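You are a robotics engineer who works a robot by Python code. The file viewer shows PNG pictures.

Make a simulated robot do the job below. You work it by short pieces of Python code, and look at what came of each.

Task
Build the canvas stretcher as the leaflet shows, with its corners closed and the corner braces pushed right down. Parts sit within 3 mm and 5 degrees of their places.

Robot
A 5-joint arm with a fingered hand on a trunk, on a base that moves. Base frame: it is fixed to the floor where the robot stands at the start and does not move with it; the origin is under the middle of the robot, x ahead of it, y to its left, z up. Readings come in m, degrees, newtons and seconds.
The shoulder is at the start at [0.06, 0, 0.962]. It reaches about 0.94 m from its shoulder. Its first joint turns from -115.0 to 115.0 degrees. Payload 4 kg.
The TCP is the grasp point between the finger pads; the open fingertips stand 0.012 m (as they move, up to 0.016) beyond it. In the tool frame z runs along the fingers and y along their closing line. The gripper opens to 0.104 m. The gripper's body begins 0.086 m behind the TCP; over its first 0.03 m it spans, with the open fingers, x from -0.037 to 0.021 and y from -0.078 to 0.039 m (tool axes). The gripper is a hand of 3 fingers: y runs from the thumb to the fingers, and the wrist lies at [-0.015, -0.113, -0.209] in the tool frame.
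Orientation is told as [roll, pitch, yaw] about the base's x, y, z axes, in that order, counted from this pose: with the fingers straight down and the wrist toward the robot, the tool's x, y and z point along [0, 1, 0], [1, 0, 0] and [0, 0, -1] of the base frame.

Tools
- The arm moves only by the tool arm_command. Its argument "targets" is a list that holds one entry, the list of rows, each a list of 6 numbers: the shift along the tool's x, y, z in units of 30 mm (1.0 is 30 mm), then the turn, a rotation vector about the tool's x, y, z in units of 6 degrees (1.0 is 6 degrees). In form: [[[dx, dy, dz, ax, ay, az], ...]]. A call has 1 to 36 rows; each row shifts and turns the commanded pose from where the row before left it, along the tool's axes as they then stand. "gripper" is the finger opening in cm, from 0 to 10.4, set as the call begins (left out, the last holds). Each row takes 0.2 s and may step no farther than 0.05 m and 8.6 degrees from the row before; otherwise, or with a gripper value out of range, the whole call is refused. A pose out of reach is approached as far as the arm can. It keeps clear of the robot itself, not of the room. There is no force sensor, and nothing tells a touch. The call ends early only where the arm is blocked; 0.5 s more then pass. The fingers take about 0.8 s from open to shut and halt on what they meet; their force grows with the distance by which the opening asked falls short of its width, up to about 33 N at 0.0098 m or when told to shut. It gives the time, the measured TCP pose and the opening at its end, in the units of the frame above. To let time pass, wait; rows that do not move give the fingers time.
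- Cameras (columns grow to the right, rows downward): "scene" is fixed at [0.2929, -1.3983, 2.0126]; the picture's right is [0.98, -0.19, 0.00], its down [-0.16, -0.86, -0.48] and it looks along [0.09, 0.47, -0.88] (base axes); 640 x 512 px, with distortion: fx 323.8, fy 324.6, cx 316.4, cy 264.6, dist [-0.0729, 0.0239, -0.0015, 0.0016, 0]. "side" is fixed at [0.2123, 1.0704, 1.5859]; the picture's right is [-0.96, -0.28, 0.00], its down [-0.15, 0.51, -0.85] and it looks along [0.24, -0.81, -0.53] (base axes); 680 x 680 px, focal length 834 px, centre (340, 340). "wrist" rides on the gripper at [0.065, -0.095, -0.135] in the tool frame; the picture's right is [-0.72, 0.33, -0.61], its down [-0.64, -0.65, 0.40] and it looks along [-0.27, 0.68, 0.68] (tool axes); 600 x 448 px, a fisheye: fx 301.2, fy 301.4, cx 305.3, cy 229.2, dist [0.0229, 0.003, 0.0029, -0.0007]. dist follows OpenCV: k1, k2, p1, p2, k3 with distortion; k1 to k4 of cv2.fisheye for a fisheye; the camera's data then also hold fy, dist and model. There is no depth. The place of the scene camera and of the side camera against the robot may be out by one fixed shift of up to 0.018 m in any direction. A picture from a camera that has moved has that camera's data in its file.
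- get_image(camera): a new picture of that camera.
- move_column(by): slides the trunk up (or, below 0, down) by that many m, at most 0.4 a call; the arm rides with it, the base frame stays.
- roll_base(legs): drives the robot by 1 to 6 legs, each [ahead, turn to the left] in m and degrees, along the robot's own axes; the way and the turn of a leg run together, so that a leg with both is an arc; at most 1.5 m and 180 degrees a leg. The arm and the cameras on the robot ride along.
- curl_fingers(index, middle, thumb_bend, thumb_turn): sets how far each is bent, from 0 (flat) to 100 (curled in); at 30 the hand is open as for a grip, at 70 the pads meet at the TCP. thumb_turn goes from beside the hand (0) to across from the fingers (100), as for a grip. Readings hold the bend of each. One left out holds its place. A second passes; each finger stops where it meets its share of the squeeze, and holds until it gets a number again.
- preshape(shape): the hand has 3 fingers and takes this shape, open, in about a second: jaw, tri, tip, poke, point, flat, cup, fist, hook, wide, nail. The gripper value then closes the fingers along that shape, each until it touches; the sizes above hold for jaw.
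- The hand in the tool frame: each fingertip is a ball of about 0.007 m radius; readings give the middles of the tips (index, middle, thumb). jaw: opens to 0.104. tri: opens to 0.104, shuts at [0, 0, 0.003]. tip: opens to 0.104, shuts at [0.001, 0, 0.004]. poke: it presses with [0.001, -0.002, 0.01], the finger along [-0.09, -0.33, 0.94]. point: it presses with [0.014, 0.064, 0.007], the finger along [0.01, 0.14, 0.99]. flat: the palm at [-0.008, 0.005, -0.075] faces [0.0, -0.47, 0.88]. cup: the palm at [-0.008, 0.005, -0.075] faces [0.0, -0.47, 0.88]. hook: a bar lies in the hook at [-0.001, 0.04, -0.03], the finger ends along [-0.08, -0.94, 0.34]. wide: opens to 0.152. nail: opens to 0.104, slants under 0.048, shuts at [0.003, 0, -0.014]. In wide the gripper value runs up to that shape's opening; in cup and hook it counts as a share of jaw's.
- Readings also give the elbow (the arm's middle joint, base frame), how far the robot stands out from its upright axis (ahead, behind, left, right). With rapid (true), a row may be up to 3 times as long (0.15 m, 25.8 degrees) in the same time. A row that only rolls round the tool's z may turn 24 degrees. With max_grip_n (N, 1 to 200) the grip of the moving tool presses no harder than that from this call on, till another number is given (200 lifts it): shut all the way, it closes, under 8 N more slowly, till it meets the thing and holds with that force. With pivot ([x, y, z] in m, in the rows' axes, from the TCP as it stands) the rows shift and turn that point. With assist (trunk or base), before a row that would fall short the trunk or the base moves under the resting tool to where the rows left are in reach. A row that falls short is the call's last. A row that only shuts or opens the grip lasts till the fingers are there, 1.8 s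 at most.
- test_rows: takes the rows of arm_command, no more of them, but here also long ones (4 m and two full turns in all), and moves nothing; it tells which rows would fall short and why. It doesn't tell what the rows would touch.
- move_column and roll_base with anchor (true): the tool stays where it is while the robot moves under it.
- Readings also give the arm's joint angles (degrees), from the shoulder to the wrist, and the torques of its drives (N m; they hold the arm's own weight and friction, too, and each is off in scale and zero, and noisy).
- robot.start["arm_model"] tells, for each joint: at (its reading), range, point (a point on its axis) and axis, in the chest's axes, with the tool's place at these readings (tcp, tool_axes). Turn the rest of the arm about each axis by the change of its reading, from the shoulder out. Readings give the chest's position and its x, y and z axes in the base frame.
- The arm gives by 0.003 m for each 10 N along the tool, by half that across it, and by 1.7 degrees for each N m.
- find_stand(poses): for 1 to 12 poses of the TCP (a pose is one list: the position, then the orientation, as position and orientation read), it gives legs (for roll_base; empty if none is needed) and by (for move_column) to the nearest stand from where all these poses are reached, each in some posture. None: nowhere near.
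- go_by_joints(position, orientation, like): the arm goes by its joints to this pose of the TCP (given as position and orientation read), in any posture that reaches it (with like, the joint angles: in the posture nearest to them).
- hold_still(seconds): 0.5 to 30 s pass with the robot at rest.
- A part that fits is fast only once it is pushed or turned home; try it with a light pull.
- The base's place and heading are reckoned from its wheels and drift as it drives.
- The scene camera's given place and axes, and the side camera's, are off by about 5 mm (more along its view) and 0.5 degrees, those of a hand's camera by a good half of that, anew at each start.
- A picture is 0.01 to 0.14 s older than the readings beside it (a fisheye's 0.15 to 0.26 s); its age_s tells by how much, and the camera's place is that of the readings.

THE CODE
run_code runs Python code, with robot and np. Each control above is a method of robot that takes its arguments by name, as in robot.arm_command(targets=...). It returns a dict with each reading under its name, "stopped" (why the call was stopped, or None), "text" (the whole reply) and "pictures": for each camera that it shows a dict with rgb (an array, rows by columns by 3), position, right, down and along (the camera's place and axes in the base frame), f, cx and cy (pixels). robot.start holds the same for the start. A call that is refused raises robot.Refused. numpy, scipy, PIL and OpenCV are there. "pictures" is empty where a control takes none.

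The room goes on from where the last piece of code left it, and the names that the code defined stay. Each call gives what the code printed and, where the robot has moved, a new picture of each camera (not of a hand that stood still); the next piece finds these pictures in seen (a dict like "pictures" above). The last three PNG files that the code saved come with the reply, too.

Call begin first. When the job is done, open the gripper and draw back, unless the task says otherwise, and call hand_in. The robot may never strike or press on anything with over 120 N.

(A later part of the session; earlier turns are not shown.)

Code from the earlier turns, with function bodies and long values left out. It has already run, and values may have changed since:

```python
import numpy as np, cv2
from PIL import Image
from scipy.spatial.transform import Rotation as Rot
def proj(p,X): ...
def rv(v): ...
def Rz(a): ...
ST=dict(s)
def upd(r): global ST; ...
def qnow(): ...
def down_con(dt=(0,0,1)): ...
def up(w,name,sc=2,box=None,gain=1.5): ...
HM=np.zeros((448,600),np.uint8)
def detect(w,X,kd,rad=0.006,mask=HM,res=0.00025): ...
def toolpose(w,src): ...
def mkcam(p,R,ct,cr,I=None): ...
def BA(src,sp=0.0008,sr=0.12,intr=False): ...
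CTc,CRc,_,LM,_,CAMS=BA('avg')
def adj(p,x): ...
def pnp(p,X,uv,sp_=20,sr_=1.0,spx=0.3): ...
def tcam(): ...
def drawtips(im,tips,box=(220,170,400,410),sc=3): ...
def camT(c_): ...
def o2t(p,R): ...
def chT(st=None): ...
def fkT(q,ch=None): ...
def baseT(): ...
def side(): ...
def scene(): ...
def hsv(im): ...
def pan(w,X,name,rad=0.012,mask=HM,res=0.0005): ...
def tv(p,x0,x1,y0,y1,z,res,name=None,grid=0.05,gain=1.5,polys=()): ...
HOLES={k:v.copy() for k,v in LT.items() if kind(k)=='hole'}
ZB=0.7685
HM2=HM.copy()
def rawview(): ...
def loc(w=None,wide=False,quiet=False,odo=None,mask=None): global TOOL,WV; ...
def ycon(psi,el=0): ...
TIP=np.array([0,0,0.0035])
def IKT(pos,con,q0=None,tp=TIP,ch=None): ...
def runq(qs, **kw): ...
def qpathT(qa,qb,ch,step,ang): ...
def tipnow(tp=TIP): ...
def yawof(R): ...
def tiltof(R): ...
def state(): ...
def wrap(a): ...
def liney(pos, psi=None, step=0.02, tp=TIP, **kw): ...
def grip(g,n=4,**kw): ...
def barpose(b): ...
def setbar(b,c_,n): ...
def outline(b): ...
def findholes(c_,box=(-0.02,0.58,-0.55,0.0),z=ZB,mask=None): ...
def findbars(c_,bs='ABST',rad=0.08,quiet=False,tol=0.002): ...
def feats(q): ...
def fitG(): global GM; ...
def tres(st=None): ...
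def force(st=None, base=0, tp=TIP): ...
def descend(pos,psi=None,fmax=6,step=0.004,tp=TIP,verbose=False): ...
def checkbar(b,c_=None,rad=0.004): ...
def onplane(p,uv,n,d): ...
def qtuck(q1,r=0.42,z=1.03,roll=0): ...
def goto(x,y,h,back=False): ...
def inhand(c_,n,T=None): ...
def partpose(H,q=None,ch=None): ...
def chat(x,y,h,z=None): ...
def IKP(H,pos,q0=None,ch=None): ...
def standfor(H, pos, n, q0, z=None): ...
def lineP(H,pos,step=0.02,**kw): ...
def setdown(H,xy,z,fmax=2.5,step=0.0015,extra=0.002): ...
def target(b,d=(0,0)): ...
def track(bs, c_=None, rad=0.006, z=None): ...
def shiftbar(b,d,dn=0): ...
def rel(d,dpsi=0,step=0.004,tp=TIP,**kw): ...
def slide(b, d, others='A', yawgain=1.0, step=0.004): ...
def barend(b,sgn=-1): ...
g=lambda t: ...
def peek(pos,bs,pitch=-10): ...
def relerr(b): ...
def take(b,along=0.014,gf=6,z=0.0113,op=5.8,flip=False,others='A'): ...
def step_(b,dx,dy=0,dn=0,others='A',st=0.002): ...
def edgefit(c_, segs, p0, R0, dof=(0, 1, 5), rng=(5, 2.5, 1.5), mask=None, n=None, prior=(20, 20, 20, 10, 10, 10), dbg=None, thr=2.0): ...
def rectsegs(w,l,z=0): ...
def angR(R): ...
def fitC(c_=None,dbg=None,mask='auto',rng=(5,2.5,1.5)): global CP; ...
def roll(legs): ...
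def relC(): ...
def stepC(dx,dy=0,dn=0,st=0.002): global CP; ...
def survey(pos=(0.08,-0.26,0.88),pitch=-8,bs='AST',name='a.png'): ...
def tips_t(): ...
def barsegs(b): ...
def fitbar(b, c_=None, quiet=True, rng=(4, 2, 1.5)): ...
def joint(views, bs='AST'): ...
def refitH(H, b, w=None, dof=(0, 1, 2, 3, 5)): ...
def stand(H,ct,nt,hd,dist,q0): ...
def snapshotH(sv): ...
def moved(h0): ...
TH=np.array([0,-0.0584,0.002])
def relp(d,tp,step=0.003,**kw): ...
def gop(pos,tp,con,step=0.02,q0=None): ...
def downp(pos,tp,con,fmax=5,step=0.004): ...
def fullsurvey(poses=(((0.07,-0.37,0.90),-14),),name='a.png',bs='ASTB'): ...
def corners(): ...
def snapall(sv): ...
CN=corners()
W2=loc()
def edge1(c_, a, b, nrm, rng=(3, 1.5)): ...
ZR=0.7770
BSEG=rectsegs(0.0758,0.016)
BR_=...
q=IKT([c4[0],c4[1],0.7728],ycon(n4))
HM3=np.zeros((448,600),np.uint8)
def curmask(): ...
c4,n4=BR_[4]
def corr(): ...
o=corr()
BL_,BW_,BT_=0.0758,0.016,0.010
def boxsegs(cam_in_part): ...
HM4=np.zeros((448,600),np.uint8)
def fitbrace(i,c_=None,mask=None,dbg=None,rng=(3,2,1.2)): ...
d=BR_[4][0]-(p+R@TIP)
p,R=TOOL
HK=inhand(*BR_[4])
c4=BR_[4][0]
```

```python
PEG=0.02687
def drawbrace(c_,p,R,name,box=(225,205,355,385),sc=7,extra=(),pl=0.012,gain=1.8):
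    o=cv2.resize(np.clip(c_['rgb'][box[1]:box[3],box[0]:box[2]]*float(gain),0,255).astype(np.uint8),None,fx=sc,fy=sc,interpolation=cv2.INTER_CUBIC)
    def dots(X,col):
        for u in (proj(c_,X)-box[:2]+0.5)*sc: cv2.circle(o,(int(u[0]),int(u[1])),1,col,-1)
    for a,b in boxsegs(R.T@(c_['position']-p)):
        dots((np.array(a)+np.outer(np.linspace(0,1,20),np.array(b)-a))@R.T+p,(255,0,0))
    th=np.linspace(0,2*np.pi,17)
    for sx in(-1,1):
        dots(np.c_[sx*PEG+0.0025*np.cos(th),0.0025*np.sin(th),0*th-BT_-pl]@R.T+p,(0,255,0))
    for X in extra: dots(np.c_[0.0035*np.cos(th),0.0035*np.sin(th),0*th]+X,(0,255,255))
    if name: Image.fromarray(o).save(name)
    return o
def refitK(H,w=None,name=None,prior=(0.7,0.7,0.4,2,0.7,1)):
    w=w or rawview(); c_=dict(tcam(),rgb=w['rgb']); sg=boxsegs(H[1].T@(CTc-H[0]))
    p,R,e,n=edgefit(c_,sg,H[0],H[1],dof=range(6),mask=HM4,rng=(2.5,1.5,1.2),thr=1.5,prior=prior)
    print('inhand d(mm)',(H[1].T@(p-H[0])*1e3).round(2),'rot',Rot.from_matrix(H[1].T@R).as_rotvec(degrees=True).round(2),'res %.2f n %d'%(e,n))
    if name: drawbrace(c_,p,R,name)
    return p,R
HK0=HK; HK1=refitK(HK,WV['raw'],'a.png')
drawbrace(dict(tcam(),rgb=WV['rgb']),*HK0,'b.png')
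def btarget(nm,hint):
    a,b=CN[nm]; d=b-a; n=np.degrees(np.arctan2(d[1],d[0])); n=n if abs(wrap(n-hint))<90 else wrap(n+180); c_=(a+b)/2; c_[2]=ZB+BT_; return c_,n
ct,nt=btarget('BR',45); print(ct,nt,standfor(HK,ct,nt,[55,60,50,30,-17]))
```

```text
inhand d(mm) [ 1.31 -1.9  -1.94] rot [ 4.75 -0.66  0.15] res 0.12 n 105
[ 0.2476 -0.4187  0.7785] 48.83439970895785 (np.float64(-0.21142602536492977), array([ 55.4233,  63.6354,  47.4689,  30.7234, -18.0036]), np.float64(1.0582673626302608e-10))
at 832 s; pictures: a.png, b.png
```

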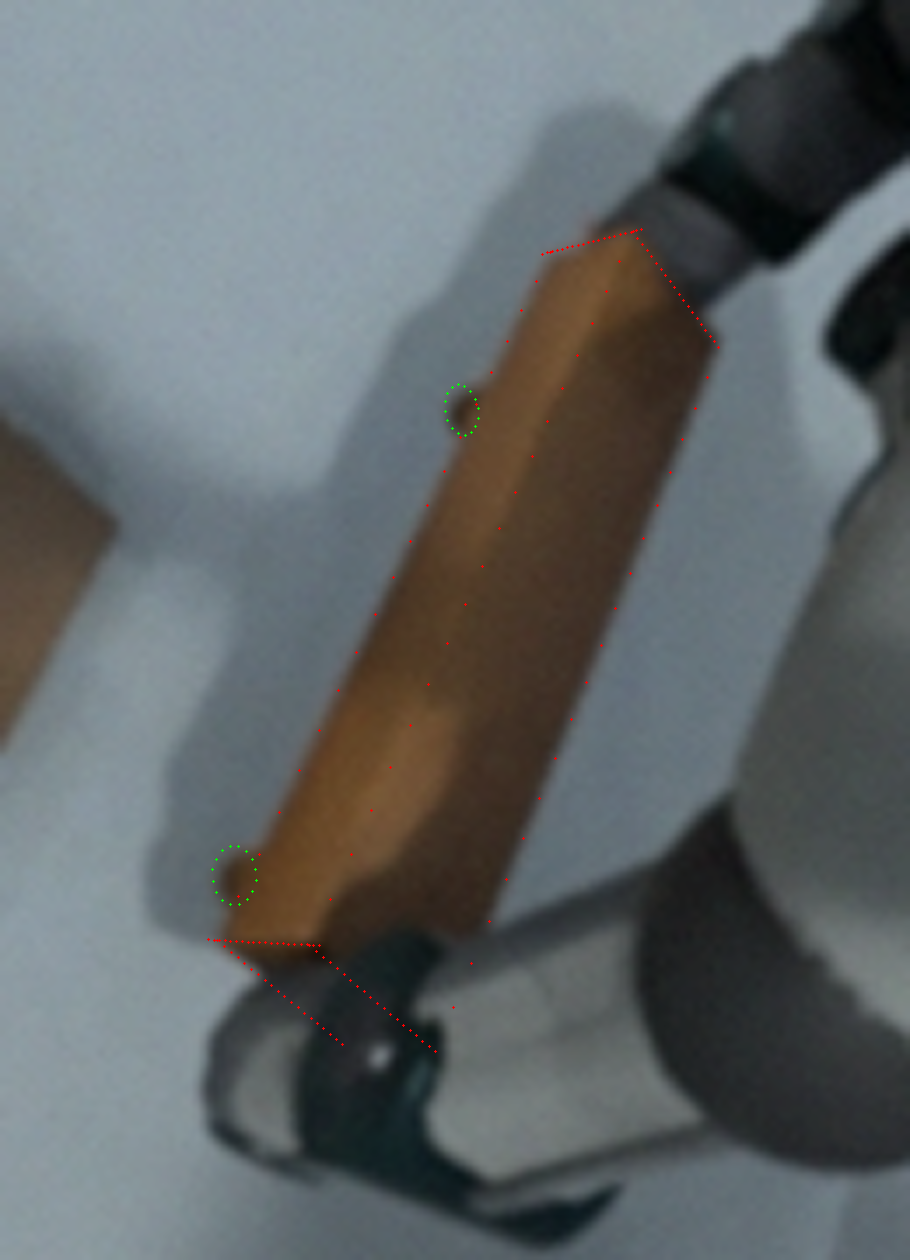

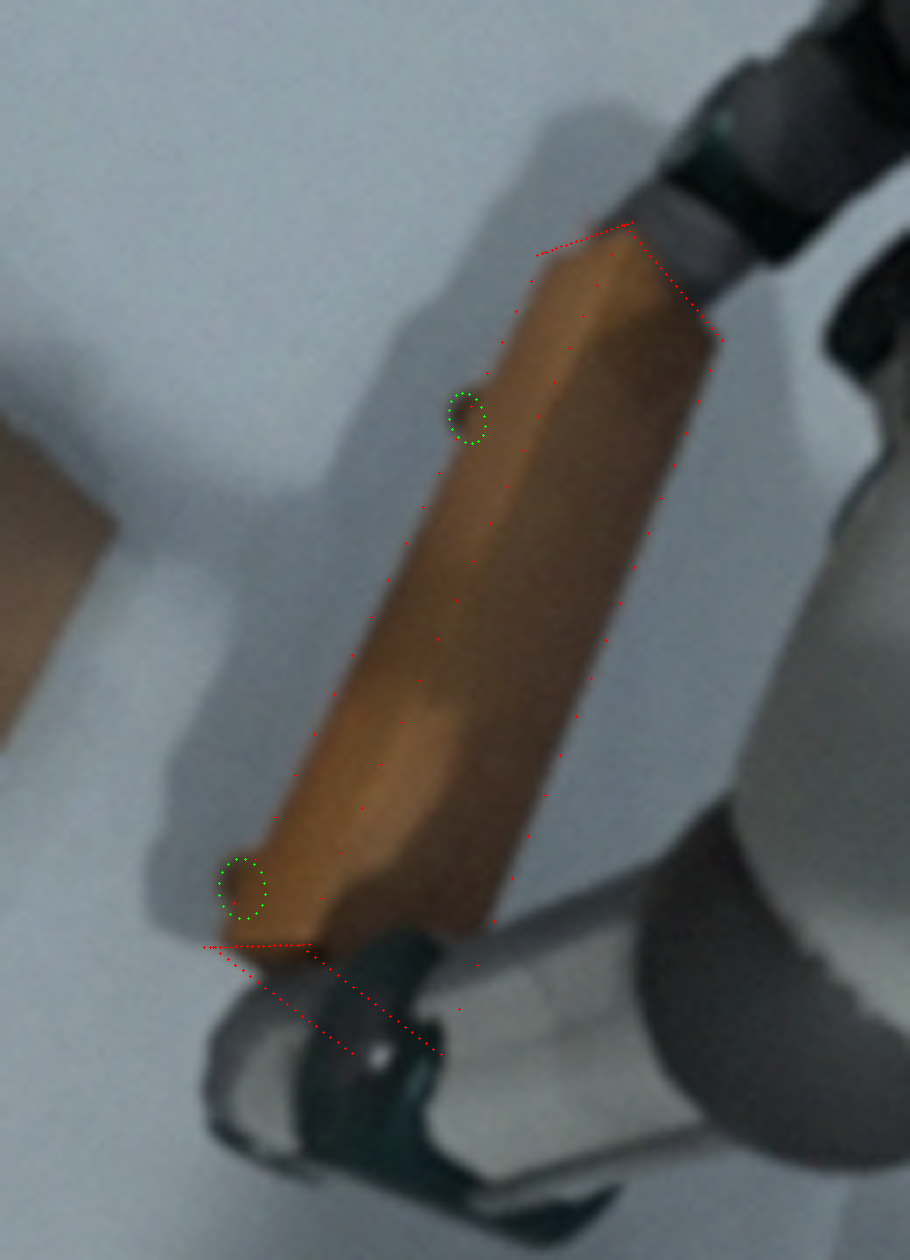

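```python
HK=HK0
lineP(HK,[0.27,-0.85,0.97]); lineP(HK,[0.10,-0.78,0.97]); roll([(-0.211,0)])
lineP(HK,[0.10,-0.50,0.97],step=0.03); lineP(HK,[0.17,-0.42,0.88]); loc(wide=True); d,qq,e=standfor(HK,ct,nt,qnow()); print(d,qq)
if abs(d)>0.004: roll([(d,0)]); loc(wide=True); print(standfor(HK,ct,nt,qnow()))
lineP(HK,ct+[0,0,0.04]); loc(); state()
def braceerr(H,ct,nt):
    p,R=TOOL; pc=p+R@H[0]; Rp=R@H[1]; Rt=Rz(nt); tipc=pc-Rp[:,2]*(BT_+0.012); e=Rt.T@(tipc-ct+[0,0,BT_]); y=wrap(angR(Rp)-nt)
    print('pegs: along %.2f across %.2f height %.1f mm; yaw %.2f; tilt %.2f %.2f'%(e[0]*1e3,e[1]*1e3,e[2]*1e3,y,np.degrees(Rp[2,0]),np.degrees(Rp[2,1]))); return e,y,pc,Rp
e,y,pc,Rp=braceerr(HK,ct,nt); drawbrace(WV,pc,Rp,'a.png',box=(190,205,355,405),sc=6,extra=CN['BR'],gain=1.5)
sv=side(); u=proj(sv,pc)[0].astype(int); drawbrace(sv,pc,Rp,'b.png',box=(u[0]-45,u[1]-35,u[0]+45,u[1]+50),sc=12,extra=CN['BR'],gain=1.3);
```

```text
base [-0.4017 -0.9274 89.3444] None
loc n 15 res {'yellow': 1.1, 'A2': 0.7, 'T2': 1.2} corr [-0.    0.    0.38 -0.01 -0.08 -0.   -1.44  0.82 -0.04] tool [ 0.1693 -0.4202  0.882 ] [-11.17   0.05  52.14]
0.003758793231998901 [ 55.1808  65.529   43.7261  32.5726 -18.0036]
loc n 7 res {} corr [-0.08  0.05  0.56  0.02 -0.01 -0.02 -0.08  0.05  0.  ] tool [ 0.2451 -0.4175  0.8147] [-11.     0.23  48.79]
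t 846.6 tip [ 0.2457 -0.4178  0.8104] yaw 48.77 tilt -10.99 el -0.29 q [ 55.   62.3  43.9  35.7 -18. ] w 0.0718 tq [ -1.04 -32.8   -7.73  -0.8   -0.06]
pegs: along -0.55 across 2.09 height 25.3 mm; yaw 0.38; tilt -0.02 0.01
at 847 s; pictures: scene, wrist, side, a.png, b.png
```

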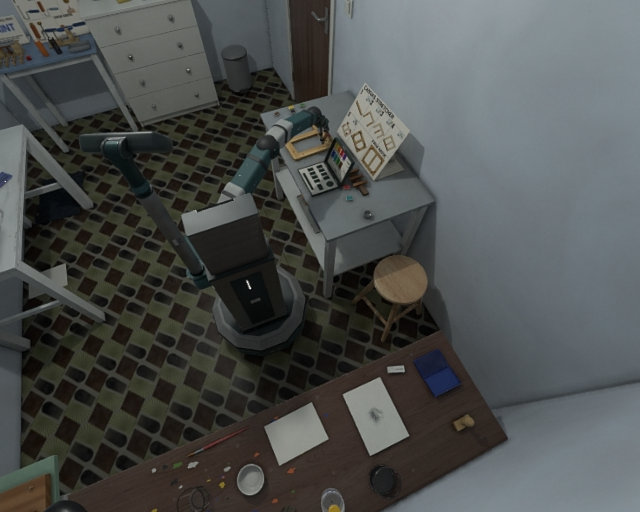

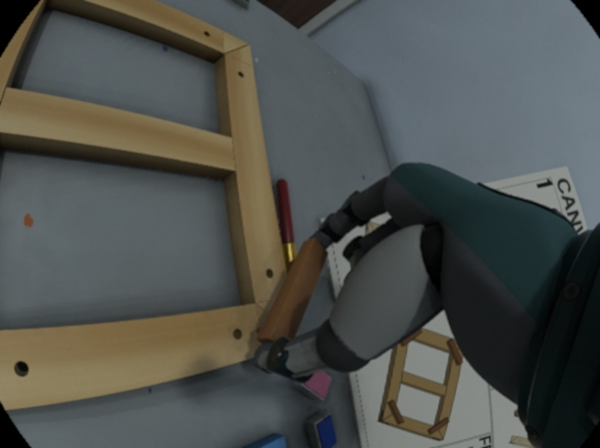

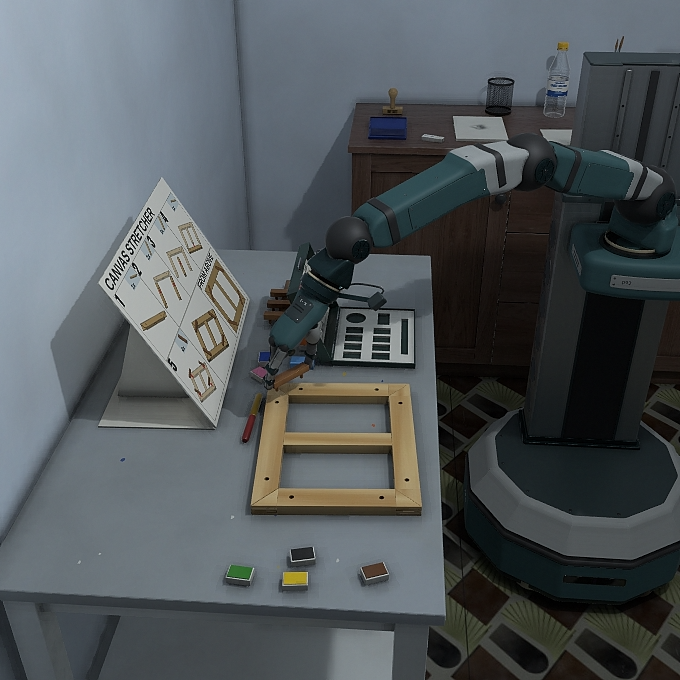

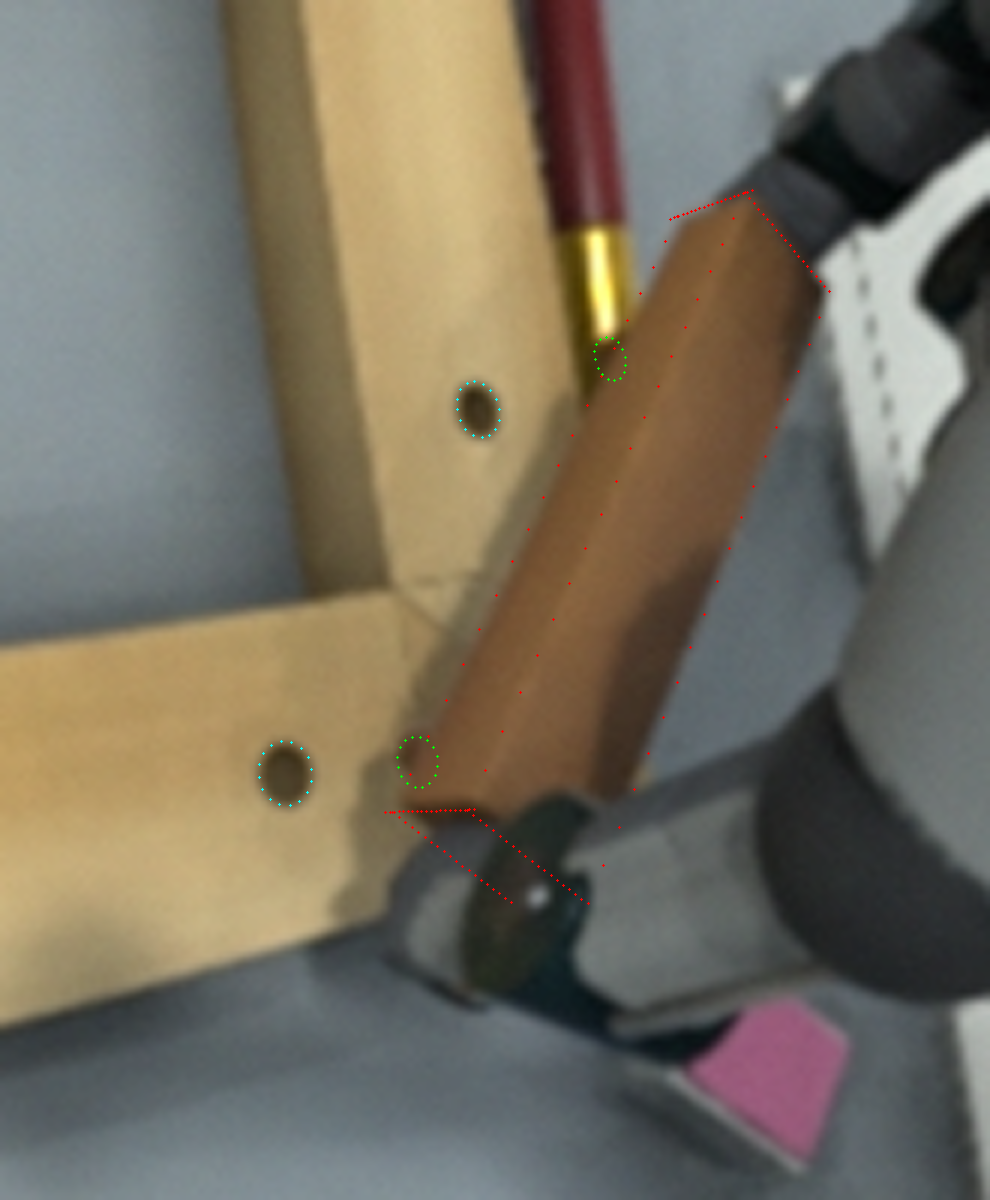

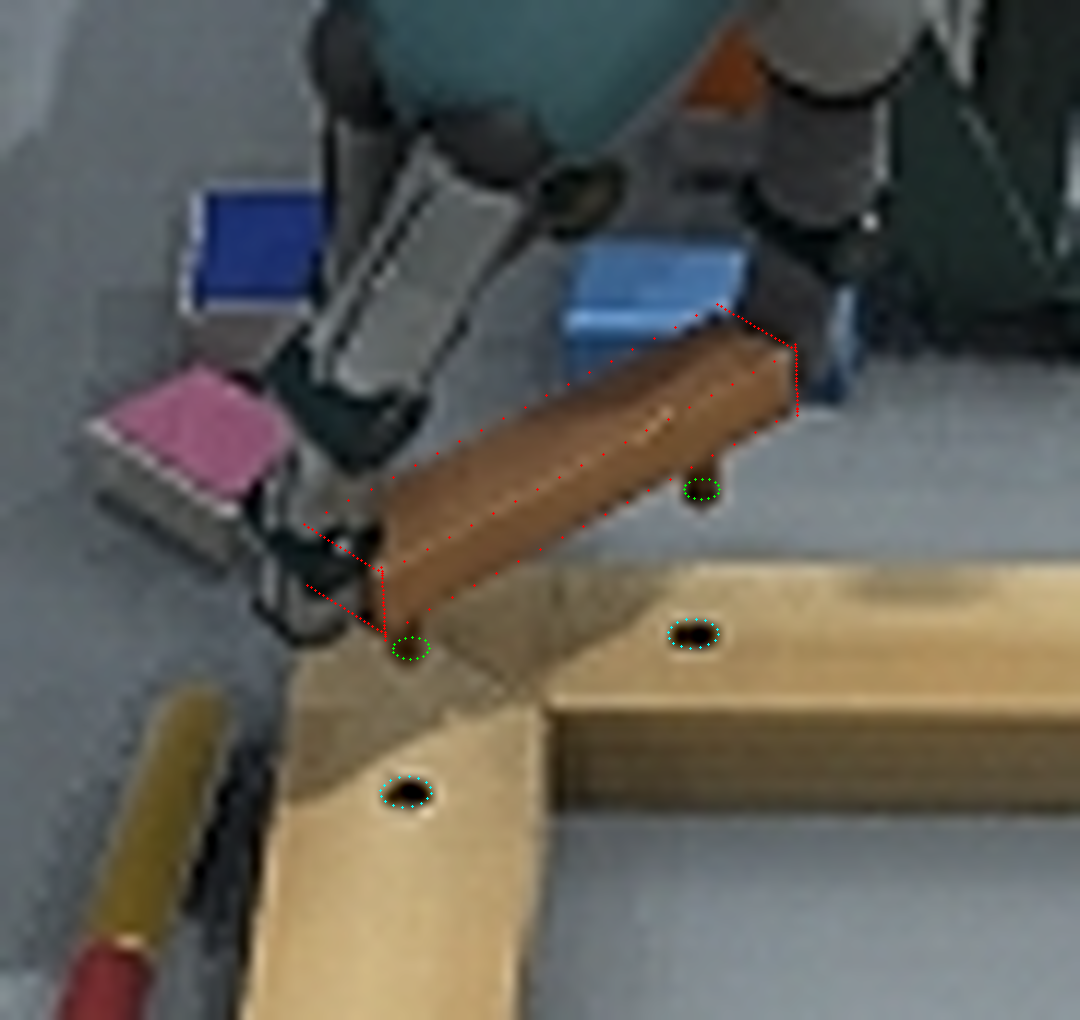

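```python
def relK(H,d,step=0.002):
    a=partpose(H)[0]; p,R=fkT(qnow()); cc=down_con(R.T@np.array([0,0,-1.])); d=np.array(d,float); n=max(1,int(np.ceil(np.linalg.norm(d)/step))); q=qnow(); qs=[]
    for i in range(1,n+1): q=IKT(a+d*i/n,cc,q,H[0]); qs.append(q)
    return runq(qs)
def servoK(H,ct,nt,h,gain=1.0,tol=None,iters=1):
    for it in range(iters):
        e,y,pc,Rp=braceerr(H,ct,nt) if it==0 and False else LASTE
        if tol and np.hypot(e[0],e[1])<tol and abs(e[2]-h)<0.001: break
        d=Rz(nt)@np.array([-e[0]*gain,-e[1]*gain,h-e[2]]); relK(H,d); loc(quiet=True); LASTE[:]=braceerr(H,ct,nt)
LASTE=list(braceerr(HK,ct,nt))
servoK(HK,ct,nt,0.012); servoK(HK,ct,nt,0.009,tol=0.0004)
FIXED=set(HOLES)-{'A2','T2'}; loc(); LASTE=list(braceerr(HK,ct,nt))
servoK(HK,ct,nt,0.0025,tol=0.0004,iters=3,gain=0.8)
def showK(nm,H,ct,nt):
    e,y,pc,Rp=braceerr(H,ct,nt); a=drawbrace(WV,pc,Rp,None,box=(215,215,345,385),sc=6,extra=CN[nm],gain=1.5)
    sv=side(); u=proj(sv,pc)[0].astype(int); b=drawbrace(sv,pc,Rp,None,box=(u[0]-35,u[1]-40,u[0]+35,u[1]+45),sc=12,extra=CN[nm],gain=1.3); Image.fromarray(np.hstack([a,b])).save('a.png')
showK('BR',HK,ct,nt); print(force())
```

```text
pegs: along -0.55 across 2.09 height 25.3 mm; yaw 0.38; tilt -0.02 0.01
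pegs: along 1.22 across -0.19 height 14.1 mm; yaw 0.29; tilt -0.01 -0.11
pegs: along 0.72 across -0.49 height 9.0 mm; yaw 0.29; tilt -0.05 -0.06
loc n 4 res {} corr [-0.06 -0.27  0.18  0.01  0.01 -0.07 -0.06 -0.27 -0.02] tool [ 0.2479 -0.4183  0.7984] [-11.07   0.26  48.7 ]
pegs: along 0.71 across -0.51 height 9.0 mm; yaw 0.29; tilt -0.05 -0.06
pegs: along 0.23 across -0.32 height 3.2 mm; yaw 0.33; tilt -0.07 -0.06
pegs: along 0.23 across -0.32 height 3.2 mm; yaw 0.33; tilt -0.07 -0.06
[ 0.5181  0.4657 -0.8629]
at 852 s; pictures: scene, wrist, side, a.png
```

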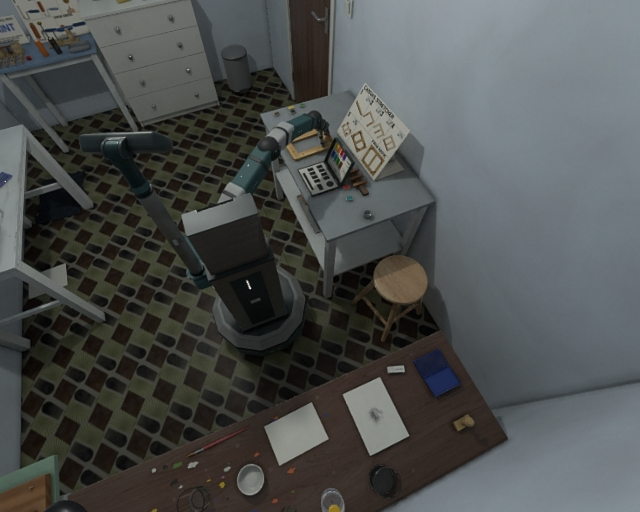

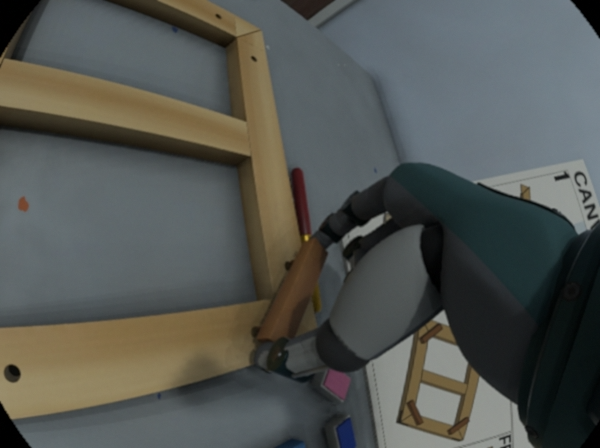

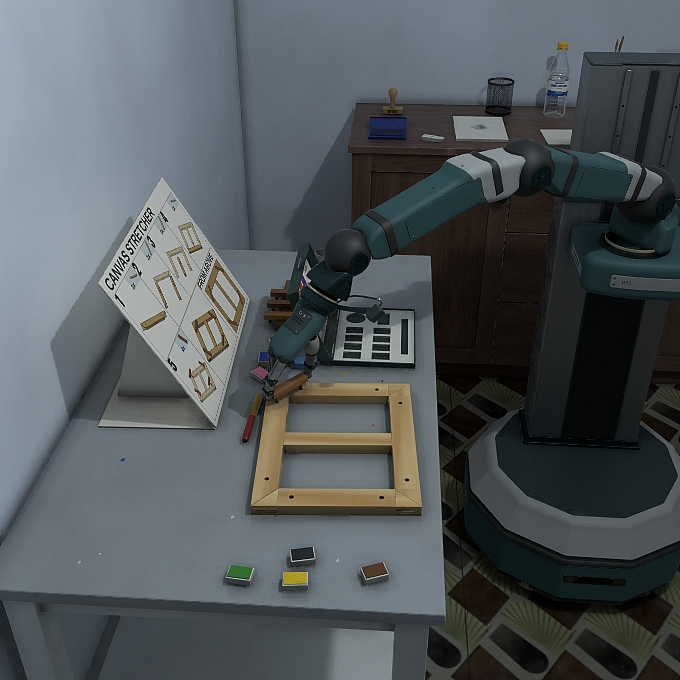

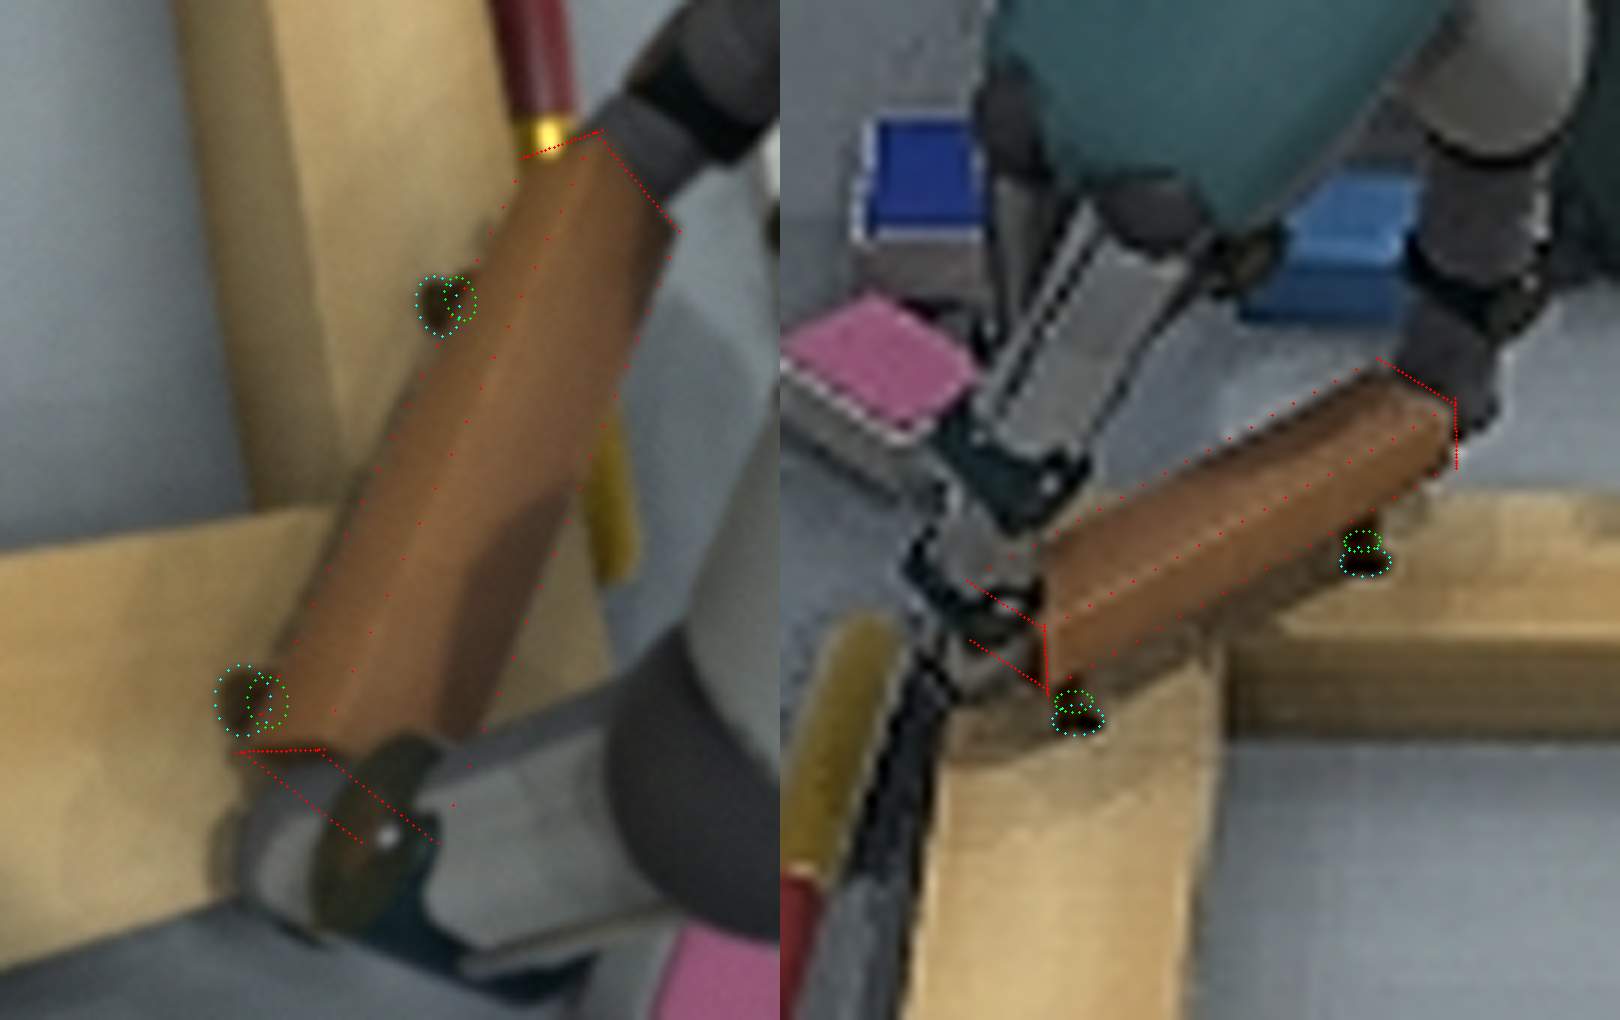

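```python
def insertK(H,ct,nt,fmax=4.0,hend=-0.0105,step=0.0017):
    f0=force()
    for i in range(14):
        e=LASTE[0]; d=Rz(nt)@np.array([-0.5*e[0],-0.5*e[1],-step]); relK(H,d,0.0009); f=force()-f0; loc(quiet=True); LASTE[:]=braceerr(H,ct,nt); print('   F',f.round(1))
        if f[2]>fmax or np.hypot(f[0],f[1])>fmax: return False
        if LASTE[0][2]<hend: return True
print(insertK(HK,ct,nt)); showK('BR',HK,ct,nt)
```

```text
pegs: along -0.13 across 0.65 height 1.2 mm; yaw 0.32; tilt -0.07 -0.03
   F [-1.1 -0.5  1.6]
pegs: along -0.77 across 0.25 height -0.7 mm; yaw 0.31; tilt -0.06 -0.09
   F [-0.6 -0.3  0.3]
pegs: along -0.24 across 0.29 height -2.9 mm; yaw 0.29; tilt -0.06 -0.05
   F [-0.5 -0.1  0.3]
pegs: along -0.81 across -0.61 height -4.2 mm; yaw 0.23; tilt -0.10 -0.06
   F [-0.8  0.2  0.4]
pegs: along 0.70 across -0.30 height -5.4 mm; yaw 0.24; tilt -0.09 -0.07
   F [-0.5 -0.9  0.6]
pegs: along 0.30 across 0.35 height -7.1 mm; yaw 0.26; tilt -0.09 -0.01
   F [-1.  -1.1  1.1]
pegs: along 0.42 across 0.28 height -9.1 mm; yaw 0.25; tilt -0.02 -0.04
   F [-1.1 -0.9  1.3]
pegs: along 0.53 across -0.01 height -9.3 mm; yaw 0.25; tilt 0.21 -0.14
   F [-0.5 -1.4  4.2]
False
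pegs: along 0.53 across -0.01 height -9.3 mm; yaw 0.25; tilt 0.21 -0.14
at 862 s; pictures: scene, wrist, side, a.png
```

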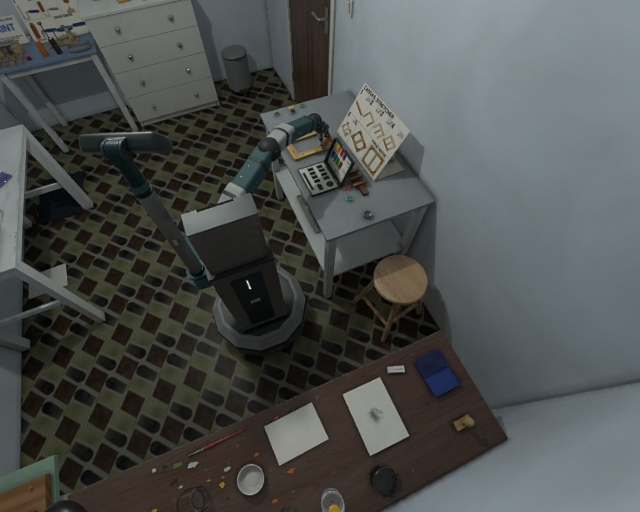

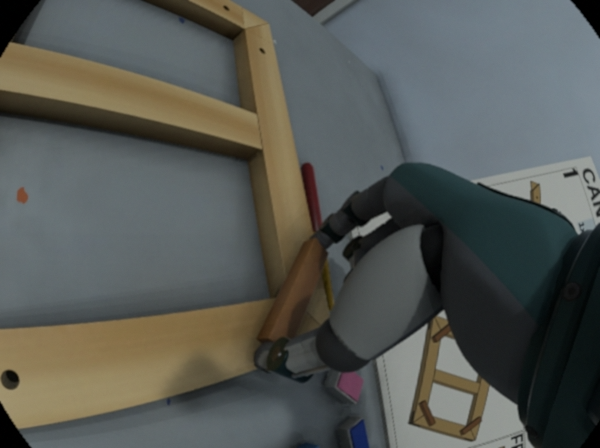

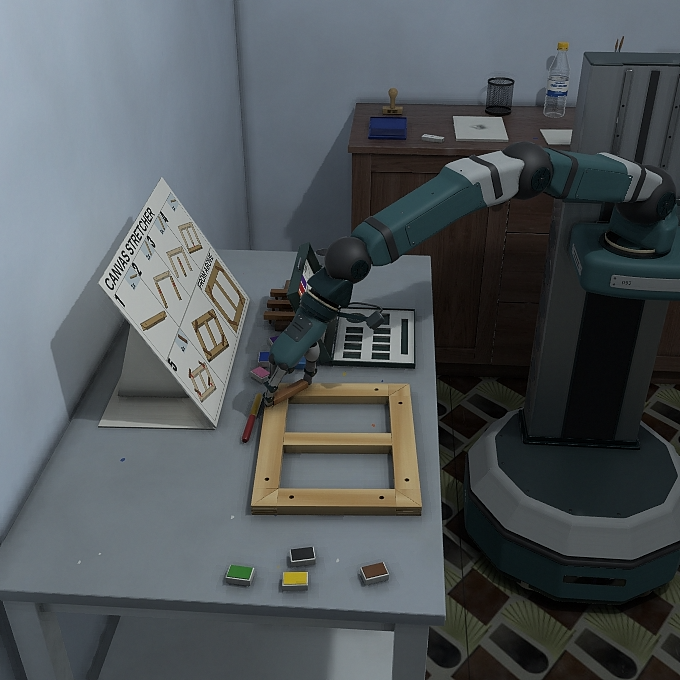

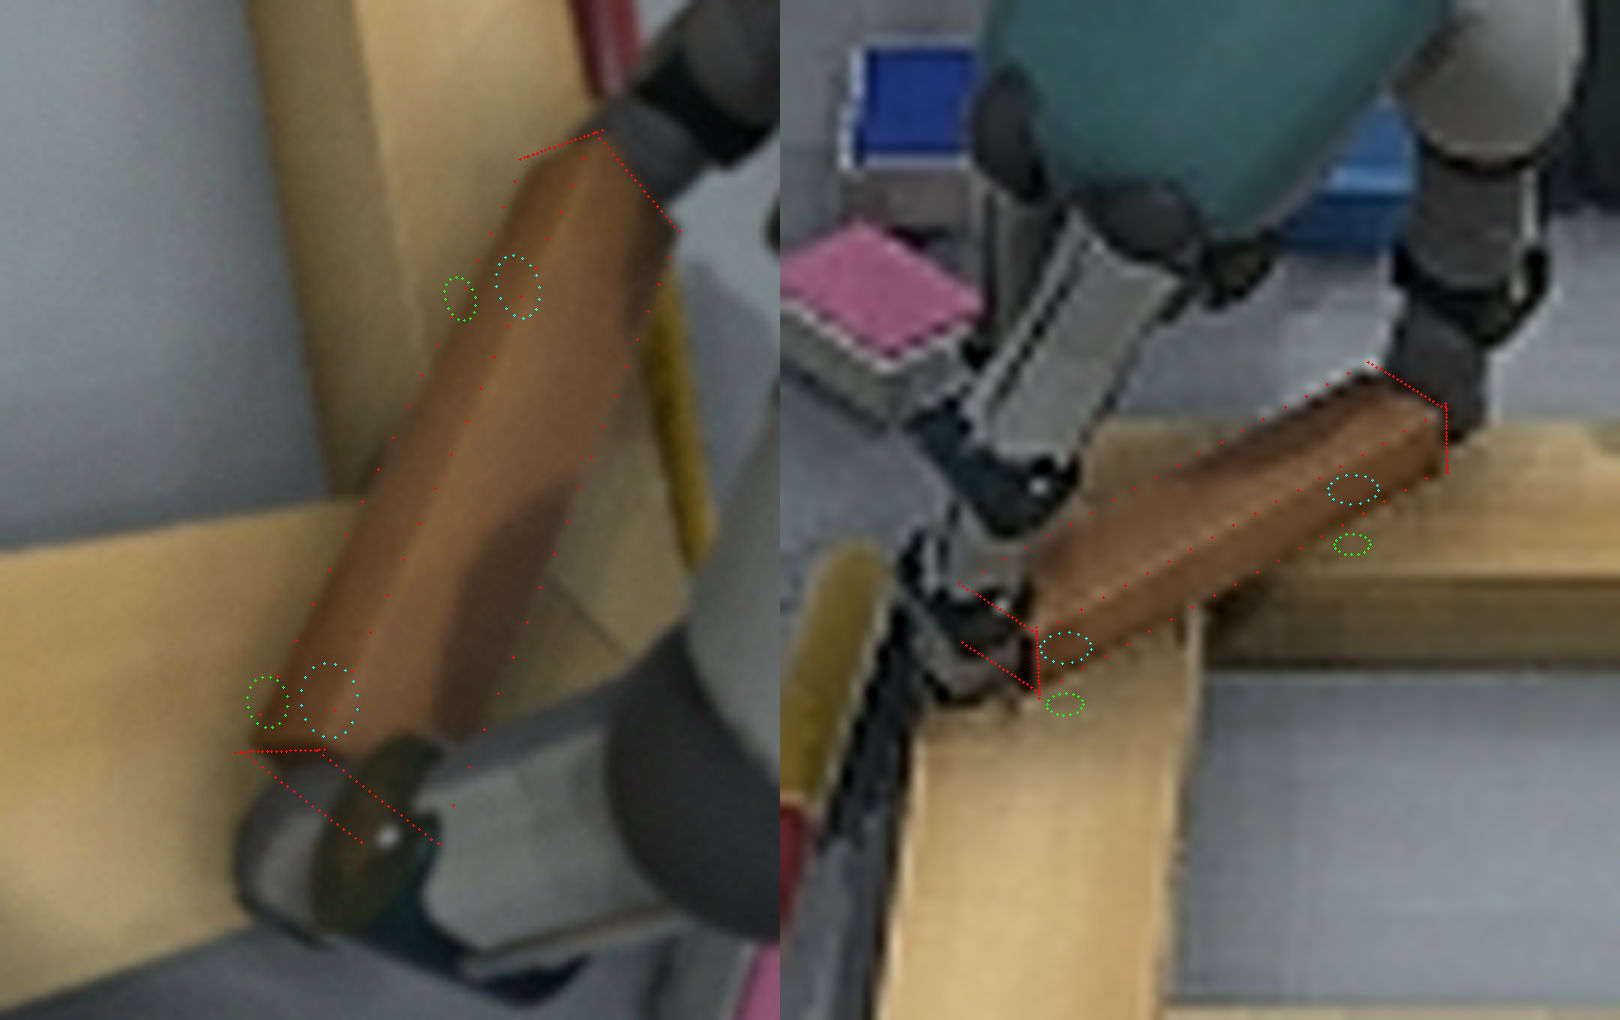

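```python
import inspect
print(state())
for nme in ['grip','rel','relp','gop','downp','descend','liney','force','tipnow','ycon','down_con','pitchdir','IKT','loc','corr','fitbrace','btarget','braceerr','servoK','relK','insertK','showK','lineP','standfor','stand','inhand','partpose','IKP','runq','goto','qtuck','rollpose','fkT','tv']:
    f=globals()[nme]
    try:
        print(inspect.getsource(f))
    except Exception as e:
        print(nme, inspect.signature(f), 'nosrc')
```

```text
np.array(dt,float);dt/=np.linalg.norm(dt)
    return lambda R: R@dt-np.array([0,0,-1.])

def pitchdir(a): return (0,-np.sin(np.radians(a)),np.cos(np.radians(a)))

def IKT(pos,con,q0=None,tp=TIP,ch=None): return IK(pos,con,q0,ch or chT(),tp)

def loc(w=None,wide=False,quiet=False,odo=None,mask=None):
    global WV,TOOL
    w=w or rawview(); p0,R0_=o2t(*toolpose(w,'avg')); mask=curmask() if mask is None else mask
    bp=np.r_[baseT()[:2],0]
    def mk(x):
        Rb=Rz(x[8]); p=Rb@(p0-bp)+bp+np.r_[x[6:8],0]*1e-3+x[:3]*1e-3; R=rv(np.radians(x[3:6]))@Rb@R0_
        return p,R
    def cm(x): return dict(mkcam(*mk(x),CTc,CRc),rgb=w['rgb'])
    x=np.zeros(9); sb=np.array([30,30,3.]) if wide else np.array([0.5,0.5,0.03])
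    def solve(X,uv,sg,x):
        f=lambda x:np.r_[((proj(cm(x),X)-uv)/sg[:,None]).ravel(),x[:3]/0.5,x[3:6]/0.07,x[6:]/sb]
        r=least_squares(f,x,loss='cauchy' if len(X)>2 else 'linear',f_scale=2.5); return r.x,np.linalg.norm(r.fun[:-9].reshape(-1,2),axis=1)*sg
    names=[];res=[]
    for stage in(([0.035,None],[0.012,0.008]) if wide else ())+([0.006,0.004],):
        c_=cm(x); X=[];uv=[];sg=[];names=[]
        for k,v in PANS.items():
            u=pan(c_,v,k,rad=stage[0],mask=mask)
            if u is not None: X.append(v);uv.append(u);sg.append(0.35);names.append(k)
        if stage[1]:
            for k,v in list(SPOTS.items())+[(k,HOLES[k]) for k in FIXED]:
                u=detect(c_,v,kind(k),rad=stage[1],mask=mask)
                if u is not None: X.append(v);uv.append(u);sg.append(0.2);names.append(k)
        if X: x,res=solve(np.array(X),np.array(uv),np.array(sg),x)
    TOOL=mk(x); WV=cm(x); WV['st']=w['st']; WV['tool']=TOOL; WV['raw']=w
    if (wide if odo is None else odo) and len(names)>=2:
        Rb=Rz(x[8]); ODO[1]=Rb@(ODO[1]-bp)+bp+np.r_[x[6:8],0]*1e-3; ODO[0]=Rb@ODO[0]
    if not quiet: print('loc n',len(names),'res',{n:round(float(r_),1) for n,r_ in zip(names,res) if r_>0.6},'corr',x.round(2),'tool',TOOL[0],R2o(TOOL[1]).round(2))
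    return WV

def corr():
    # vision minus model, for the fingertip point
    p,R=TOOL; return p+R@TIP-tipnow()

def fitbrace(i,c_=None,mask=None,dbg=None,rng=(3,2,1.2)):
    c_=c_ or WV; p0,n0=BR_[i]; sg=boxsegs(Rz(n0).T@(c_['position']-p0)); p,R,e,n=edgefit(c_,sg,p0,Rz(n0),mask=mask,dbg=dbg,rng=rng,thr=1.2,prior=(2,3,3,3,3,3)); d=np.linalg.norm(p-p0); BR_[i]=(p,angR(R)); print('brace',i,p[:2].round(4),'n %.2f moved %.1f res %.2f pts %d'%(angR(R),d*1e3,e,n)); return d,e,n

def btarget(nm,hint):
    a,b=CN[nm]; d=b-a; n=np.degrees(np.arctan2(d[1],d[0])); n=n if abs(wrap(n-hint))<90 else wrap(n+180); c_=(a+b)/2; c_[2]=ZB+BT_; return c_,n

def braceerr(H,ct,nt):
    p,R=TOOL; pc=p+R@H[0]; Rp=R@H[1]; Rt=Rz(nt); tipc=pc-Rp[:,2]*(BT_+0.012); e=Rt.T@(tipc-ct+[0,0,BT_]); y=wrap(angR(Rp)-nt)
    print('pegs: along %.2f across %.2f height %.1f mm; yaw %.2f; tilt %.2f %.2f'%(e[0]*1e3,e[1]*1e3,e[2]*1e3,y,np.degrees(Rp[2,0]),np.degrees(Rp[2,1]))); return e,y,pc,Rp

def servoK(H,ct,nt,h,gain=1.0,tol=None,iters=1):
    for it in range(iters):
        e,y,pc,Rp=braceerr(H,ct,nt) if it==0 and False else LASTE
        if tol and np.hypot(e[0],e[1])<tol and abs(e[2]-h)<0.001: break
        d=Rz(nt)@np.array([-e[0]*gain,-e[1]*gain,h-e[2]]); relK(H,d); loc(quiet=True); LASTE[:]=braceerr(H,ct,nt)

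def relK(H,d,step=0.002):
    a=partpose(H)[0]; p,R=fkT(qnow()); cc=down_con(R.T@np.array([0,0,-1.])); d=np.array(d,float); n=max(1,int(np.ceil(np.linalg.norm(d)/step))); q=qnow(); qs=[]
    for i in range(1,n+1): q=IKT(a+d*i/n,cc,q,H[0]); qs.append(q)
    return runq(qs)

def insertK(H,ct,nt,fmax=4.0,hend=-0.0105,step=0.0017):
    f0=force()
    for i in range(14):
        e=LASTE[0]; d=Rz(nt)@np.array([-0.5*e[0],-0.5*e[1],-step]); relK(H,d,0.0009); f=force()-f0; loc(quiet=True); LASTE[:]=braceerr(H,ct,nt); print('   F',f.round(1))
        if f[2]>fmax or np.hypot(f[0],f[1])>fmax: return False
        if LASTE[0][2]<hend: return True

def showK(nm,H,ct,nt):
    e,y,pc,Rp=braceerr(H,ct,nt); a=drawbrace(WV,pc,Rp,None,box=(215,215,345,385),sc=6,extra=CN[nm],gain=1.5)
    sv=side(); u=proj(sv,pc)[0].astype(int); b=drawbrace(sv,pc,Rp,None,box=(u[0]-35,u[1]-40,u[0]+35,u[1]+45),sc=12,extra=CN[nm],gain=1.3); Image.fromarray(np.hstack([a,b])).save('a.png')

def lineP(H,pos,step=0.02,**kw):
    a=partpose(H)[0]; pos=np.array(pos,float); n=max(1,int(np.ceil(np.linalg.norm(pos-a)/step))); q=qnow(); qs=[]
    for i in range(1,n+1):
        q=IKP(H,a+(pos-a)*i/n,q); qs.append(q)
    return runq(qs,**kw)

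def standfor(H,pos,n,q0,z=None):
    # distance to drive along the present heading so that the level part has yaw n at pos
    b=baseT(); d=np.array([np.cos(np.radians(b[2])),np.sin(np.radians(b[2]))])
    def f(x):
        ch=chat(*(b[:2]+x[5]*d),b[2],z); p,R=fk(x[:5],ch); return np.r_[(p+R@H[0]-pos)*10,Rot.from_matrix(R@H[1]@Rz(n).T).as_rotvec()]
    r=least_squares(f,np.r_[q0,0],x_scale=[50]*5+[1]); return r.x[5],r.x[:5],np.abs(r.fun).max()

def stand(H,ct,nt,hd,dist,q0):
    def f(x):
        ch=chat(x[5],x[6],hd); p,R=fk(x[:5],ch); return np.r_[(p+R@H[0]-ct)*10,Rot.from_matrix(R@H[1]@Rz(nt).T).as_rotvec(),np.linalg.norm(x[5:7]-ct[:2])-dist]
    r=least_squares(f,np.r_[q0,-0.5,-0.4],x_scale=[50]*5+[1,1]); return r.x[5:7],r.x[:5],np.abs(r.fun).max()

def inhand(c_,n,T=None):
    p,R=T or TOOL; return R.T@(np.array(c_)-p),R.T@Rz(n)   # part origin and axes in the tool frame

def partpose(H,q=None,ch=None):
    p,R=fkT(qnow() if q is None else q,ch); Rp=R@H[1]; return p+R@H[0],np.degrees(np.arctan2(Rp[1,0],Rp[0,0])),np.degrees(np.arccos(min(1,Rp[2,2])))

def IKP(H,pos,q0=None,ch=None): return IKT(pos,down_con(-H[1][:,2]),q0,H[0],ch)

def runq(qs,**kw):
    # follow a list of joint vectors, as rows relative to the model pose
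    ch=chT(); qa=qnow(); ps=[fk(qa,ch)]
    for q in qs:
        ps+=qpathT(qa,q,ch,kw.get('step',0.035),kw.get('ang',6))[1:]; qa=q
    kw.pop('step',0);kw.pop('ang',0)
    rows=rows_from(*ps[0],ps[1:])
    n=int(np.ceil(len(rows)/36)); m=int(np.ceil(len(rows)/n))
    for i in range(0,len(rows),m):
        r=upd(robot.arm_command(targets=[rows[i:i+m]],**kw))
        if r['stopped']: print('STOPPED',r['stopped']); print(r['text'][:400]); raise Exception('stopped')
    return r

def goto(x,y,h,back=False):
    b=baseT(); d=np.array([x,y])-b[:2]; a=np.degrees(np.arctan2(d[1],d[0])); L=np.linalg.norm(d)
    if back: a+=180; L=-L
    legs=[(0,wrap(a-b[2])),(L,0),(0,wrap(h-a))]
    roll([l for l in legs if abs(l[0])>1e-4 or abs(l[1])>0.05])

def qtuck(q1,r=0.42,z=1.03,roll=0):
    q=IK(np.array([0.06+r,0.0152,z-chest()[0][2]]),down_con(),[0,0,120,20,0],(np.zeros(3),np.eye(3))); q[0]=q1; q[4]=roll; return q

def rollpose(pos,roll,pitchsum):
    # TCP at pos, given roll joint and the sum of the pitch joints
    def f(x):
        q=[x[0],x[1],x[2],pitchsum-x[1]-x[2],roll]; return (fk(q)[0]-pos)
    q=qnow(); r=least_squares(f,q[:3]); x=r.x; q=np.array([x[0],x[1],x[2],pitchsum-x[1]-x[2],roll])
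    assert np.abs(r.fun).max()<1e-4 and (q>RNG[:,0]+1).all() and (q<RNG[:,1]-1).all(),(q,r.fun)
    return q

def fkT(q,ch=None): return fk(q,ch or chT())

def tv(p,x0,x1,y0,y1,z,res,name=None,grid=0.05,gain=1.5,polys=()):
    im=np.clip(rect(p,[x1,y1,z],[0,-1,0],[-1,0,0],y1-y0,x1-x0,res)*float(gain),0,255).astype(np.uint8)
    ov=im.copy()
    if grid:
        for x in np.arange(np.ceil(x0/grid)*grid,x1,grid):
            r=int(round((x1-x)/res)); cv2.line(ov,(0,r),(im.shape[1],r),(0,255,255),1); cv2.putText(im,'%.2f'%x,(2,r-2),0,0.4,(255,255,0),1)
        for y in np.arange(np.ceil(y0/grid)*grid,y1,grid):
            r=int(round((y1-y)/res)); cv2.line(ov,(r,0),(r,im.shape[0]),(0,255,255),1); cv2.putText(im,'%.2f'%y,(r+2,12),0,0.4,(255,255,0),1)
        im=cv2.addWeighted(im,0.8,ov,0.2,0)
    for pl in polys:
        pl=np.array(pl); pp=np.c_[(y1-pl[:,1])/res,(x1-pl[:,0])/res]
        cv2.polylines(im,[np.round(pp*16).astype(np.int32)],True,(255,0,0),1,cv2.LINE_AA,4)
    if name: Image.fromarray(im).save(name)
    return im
at 862 s; pictures: none, as the robot has not moved
```

```python
print(state())
print(TIP,TH,HK,ct,nt,FIXED)
showK('BR',HK,ct,nt)
```

```text
t 861.7 tip [ 0.2479 -0.418   0.7761] yaw 48.75 tilt -11.13 el 0.01 q [ 55.1  64.9  44.7  32.  -18.1] w 0.0715 tq [ -0.35 -30.01  -6.26  -0.41  -0.08]
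None
[0.     0.     0.0035] [ 0.     -0.0584  0.002 ] (array([-0.0007,  0.0001, -0.001 ]), array([[ 0.0065,  0.9816, -0.191 ],
       [ 1.    , -0.0073, -0.0037],
       [-0.005 , -0.191 , -0.9816]])) [ 0.2476 -0.4187  0.7785] 48.83439970895785 {'B2', 'B1', 'T1', 'S1', 'A1', 'S2'}
pegs: along 0.53 across -0.01 height -9.3 mm; yaw 0.25; tilt 0.21 -0.14
at 862 s; pictures: a.png
```

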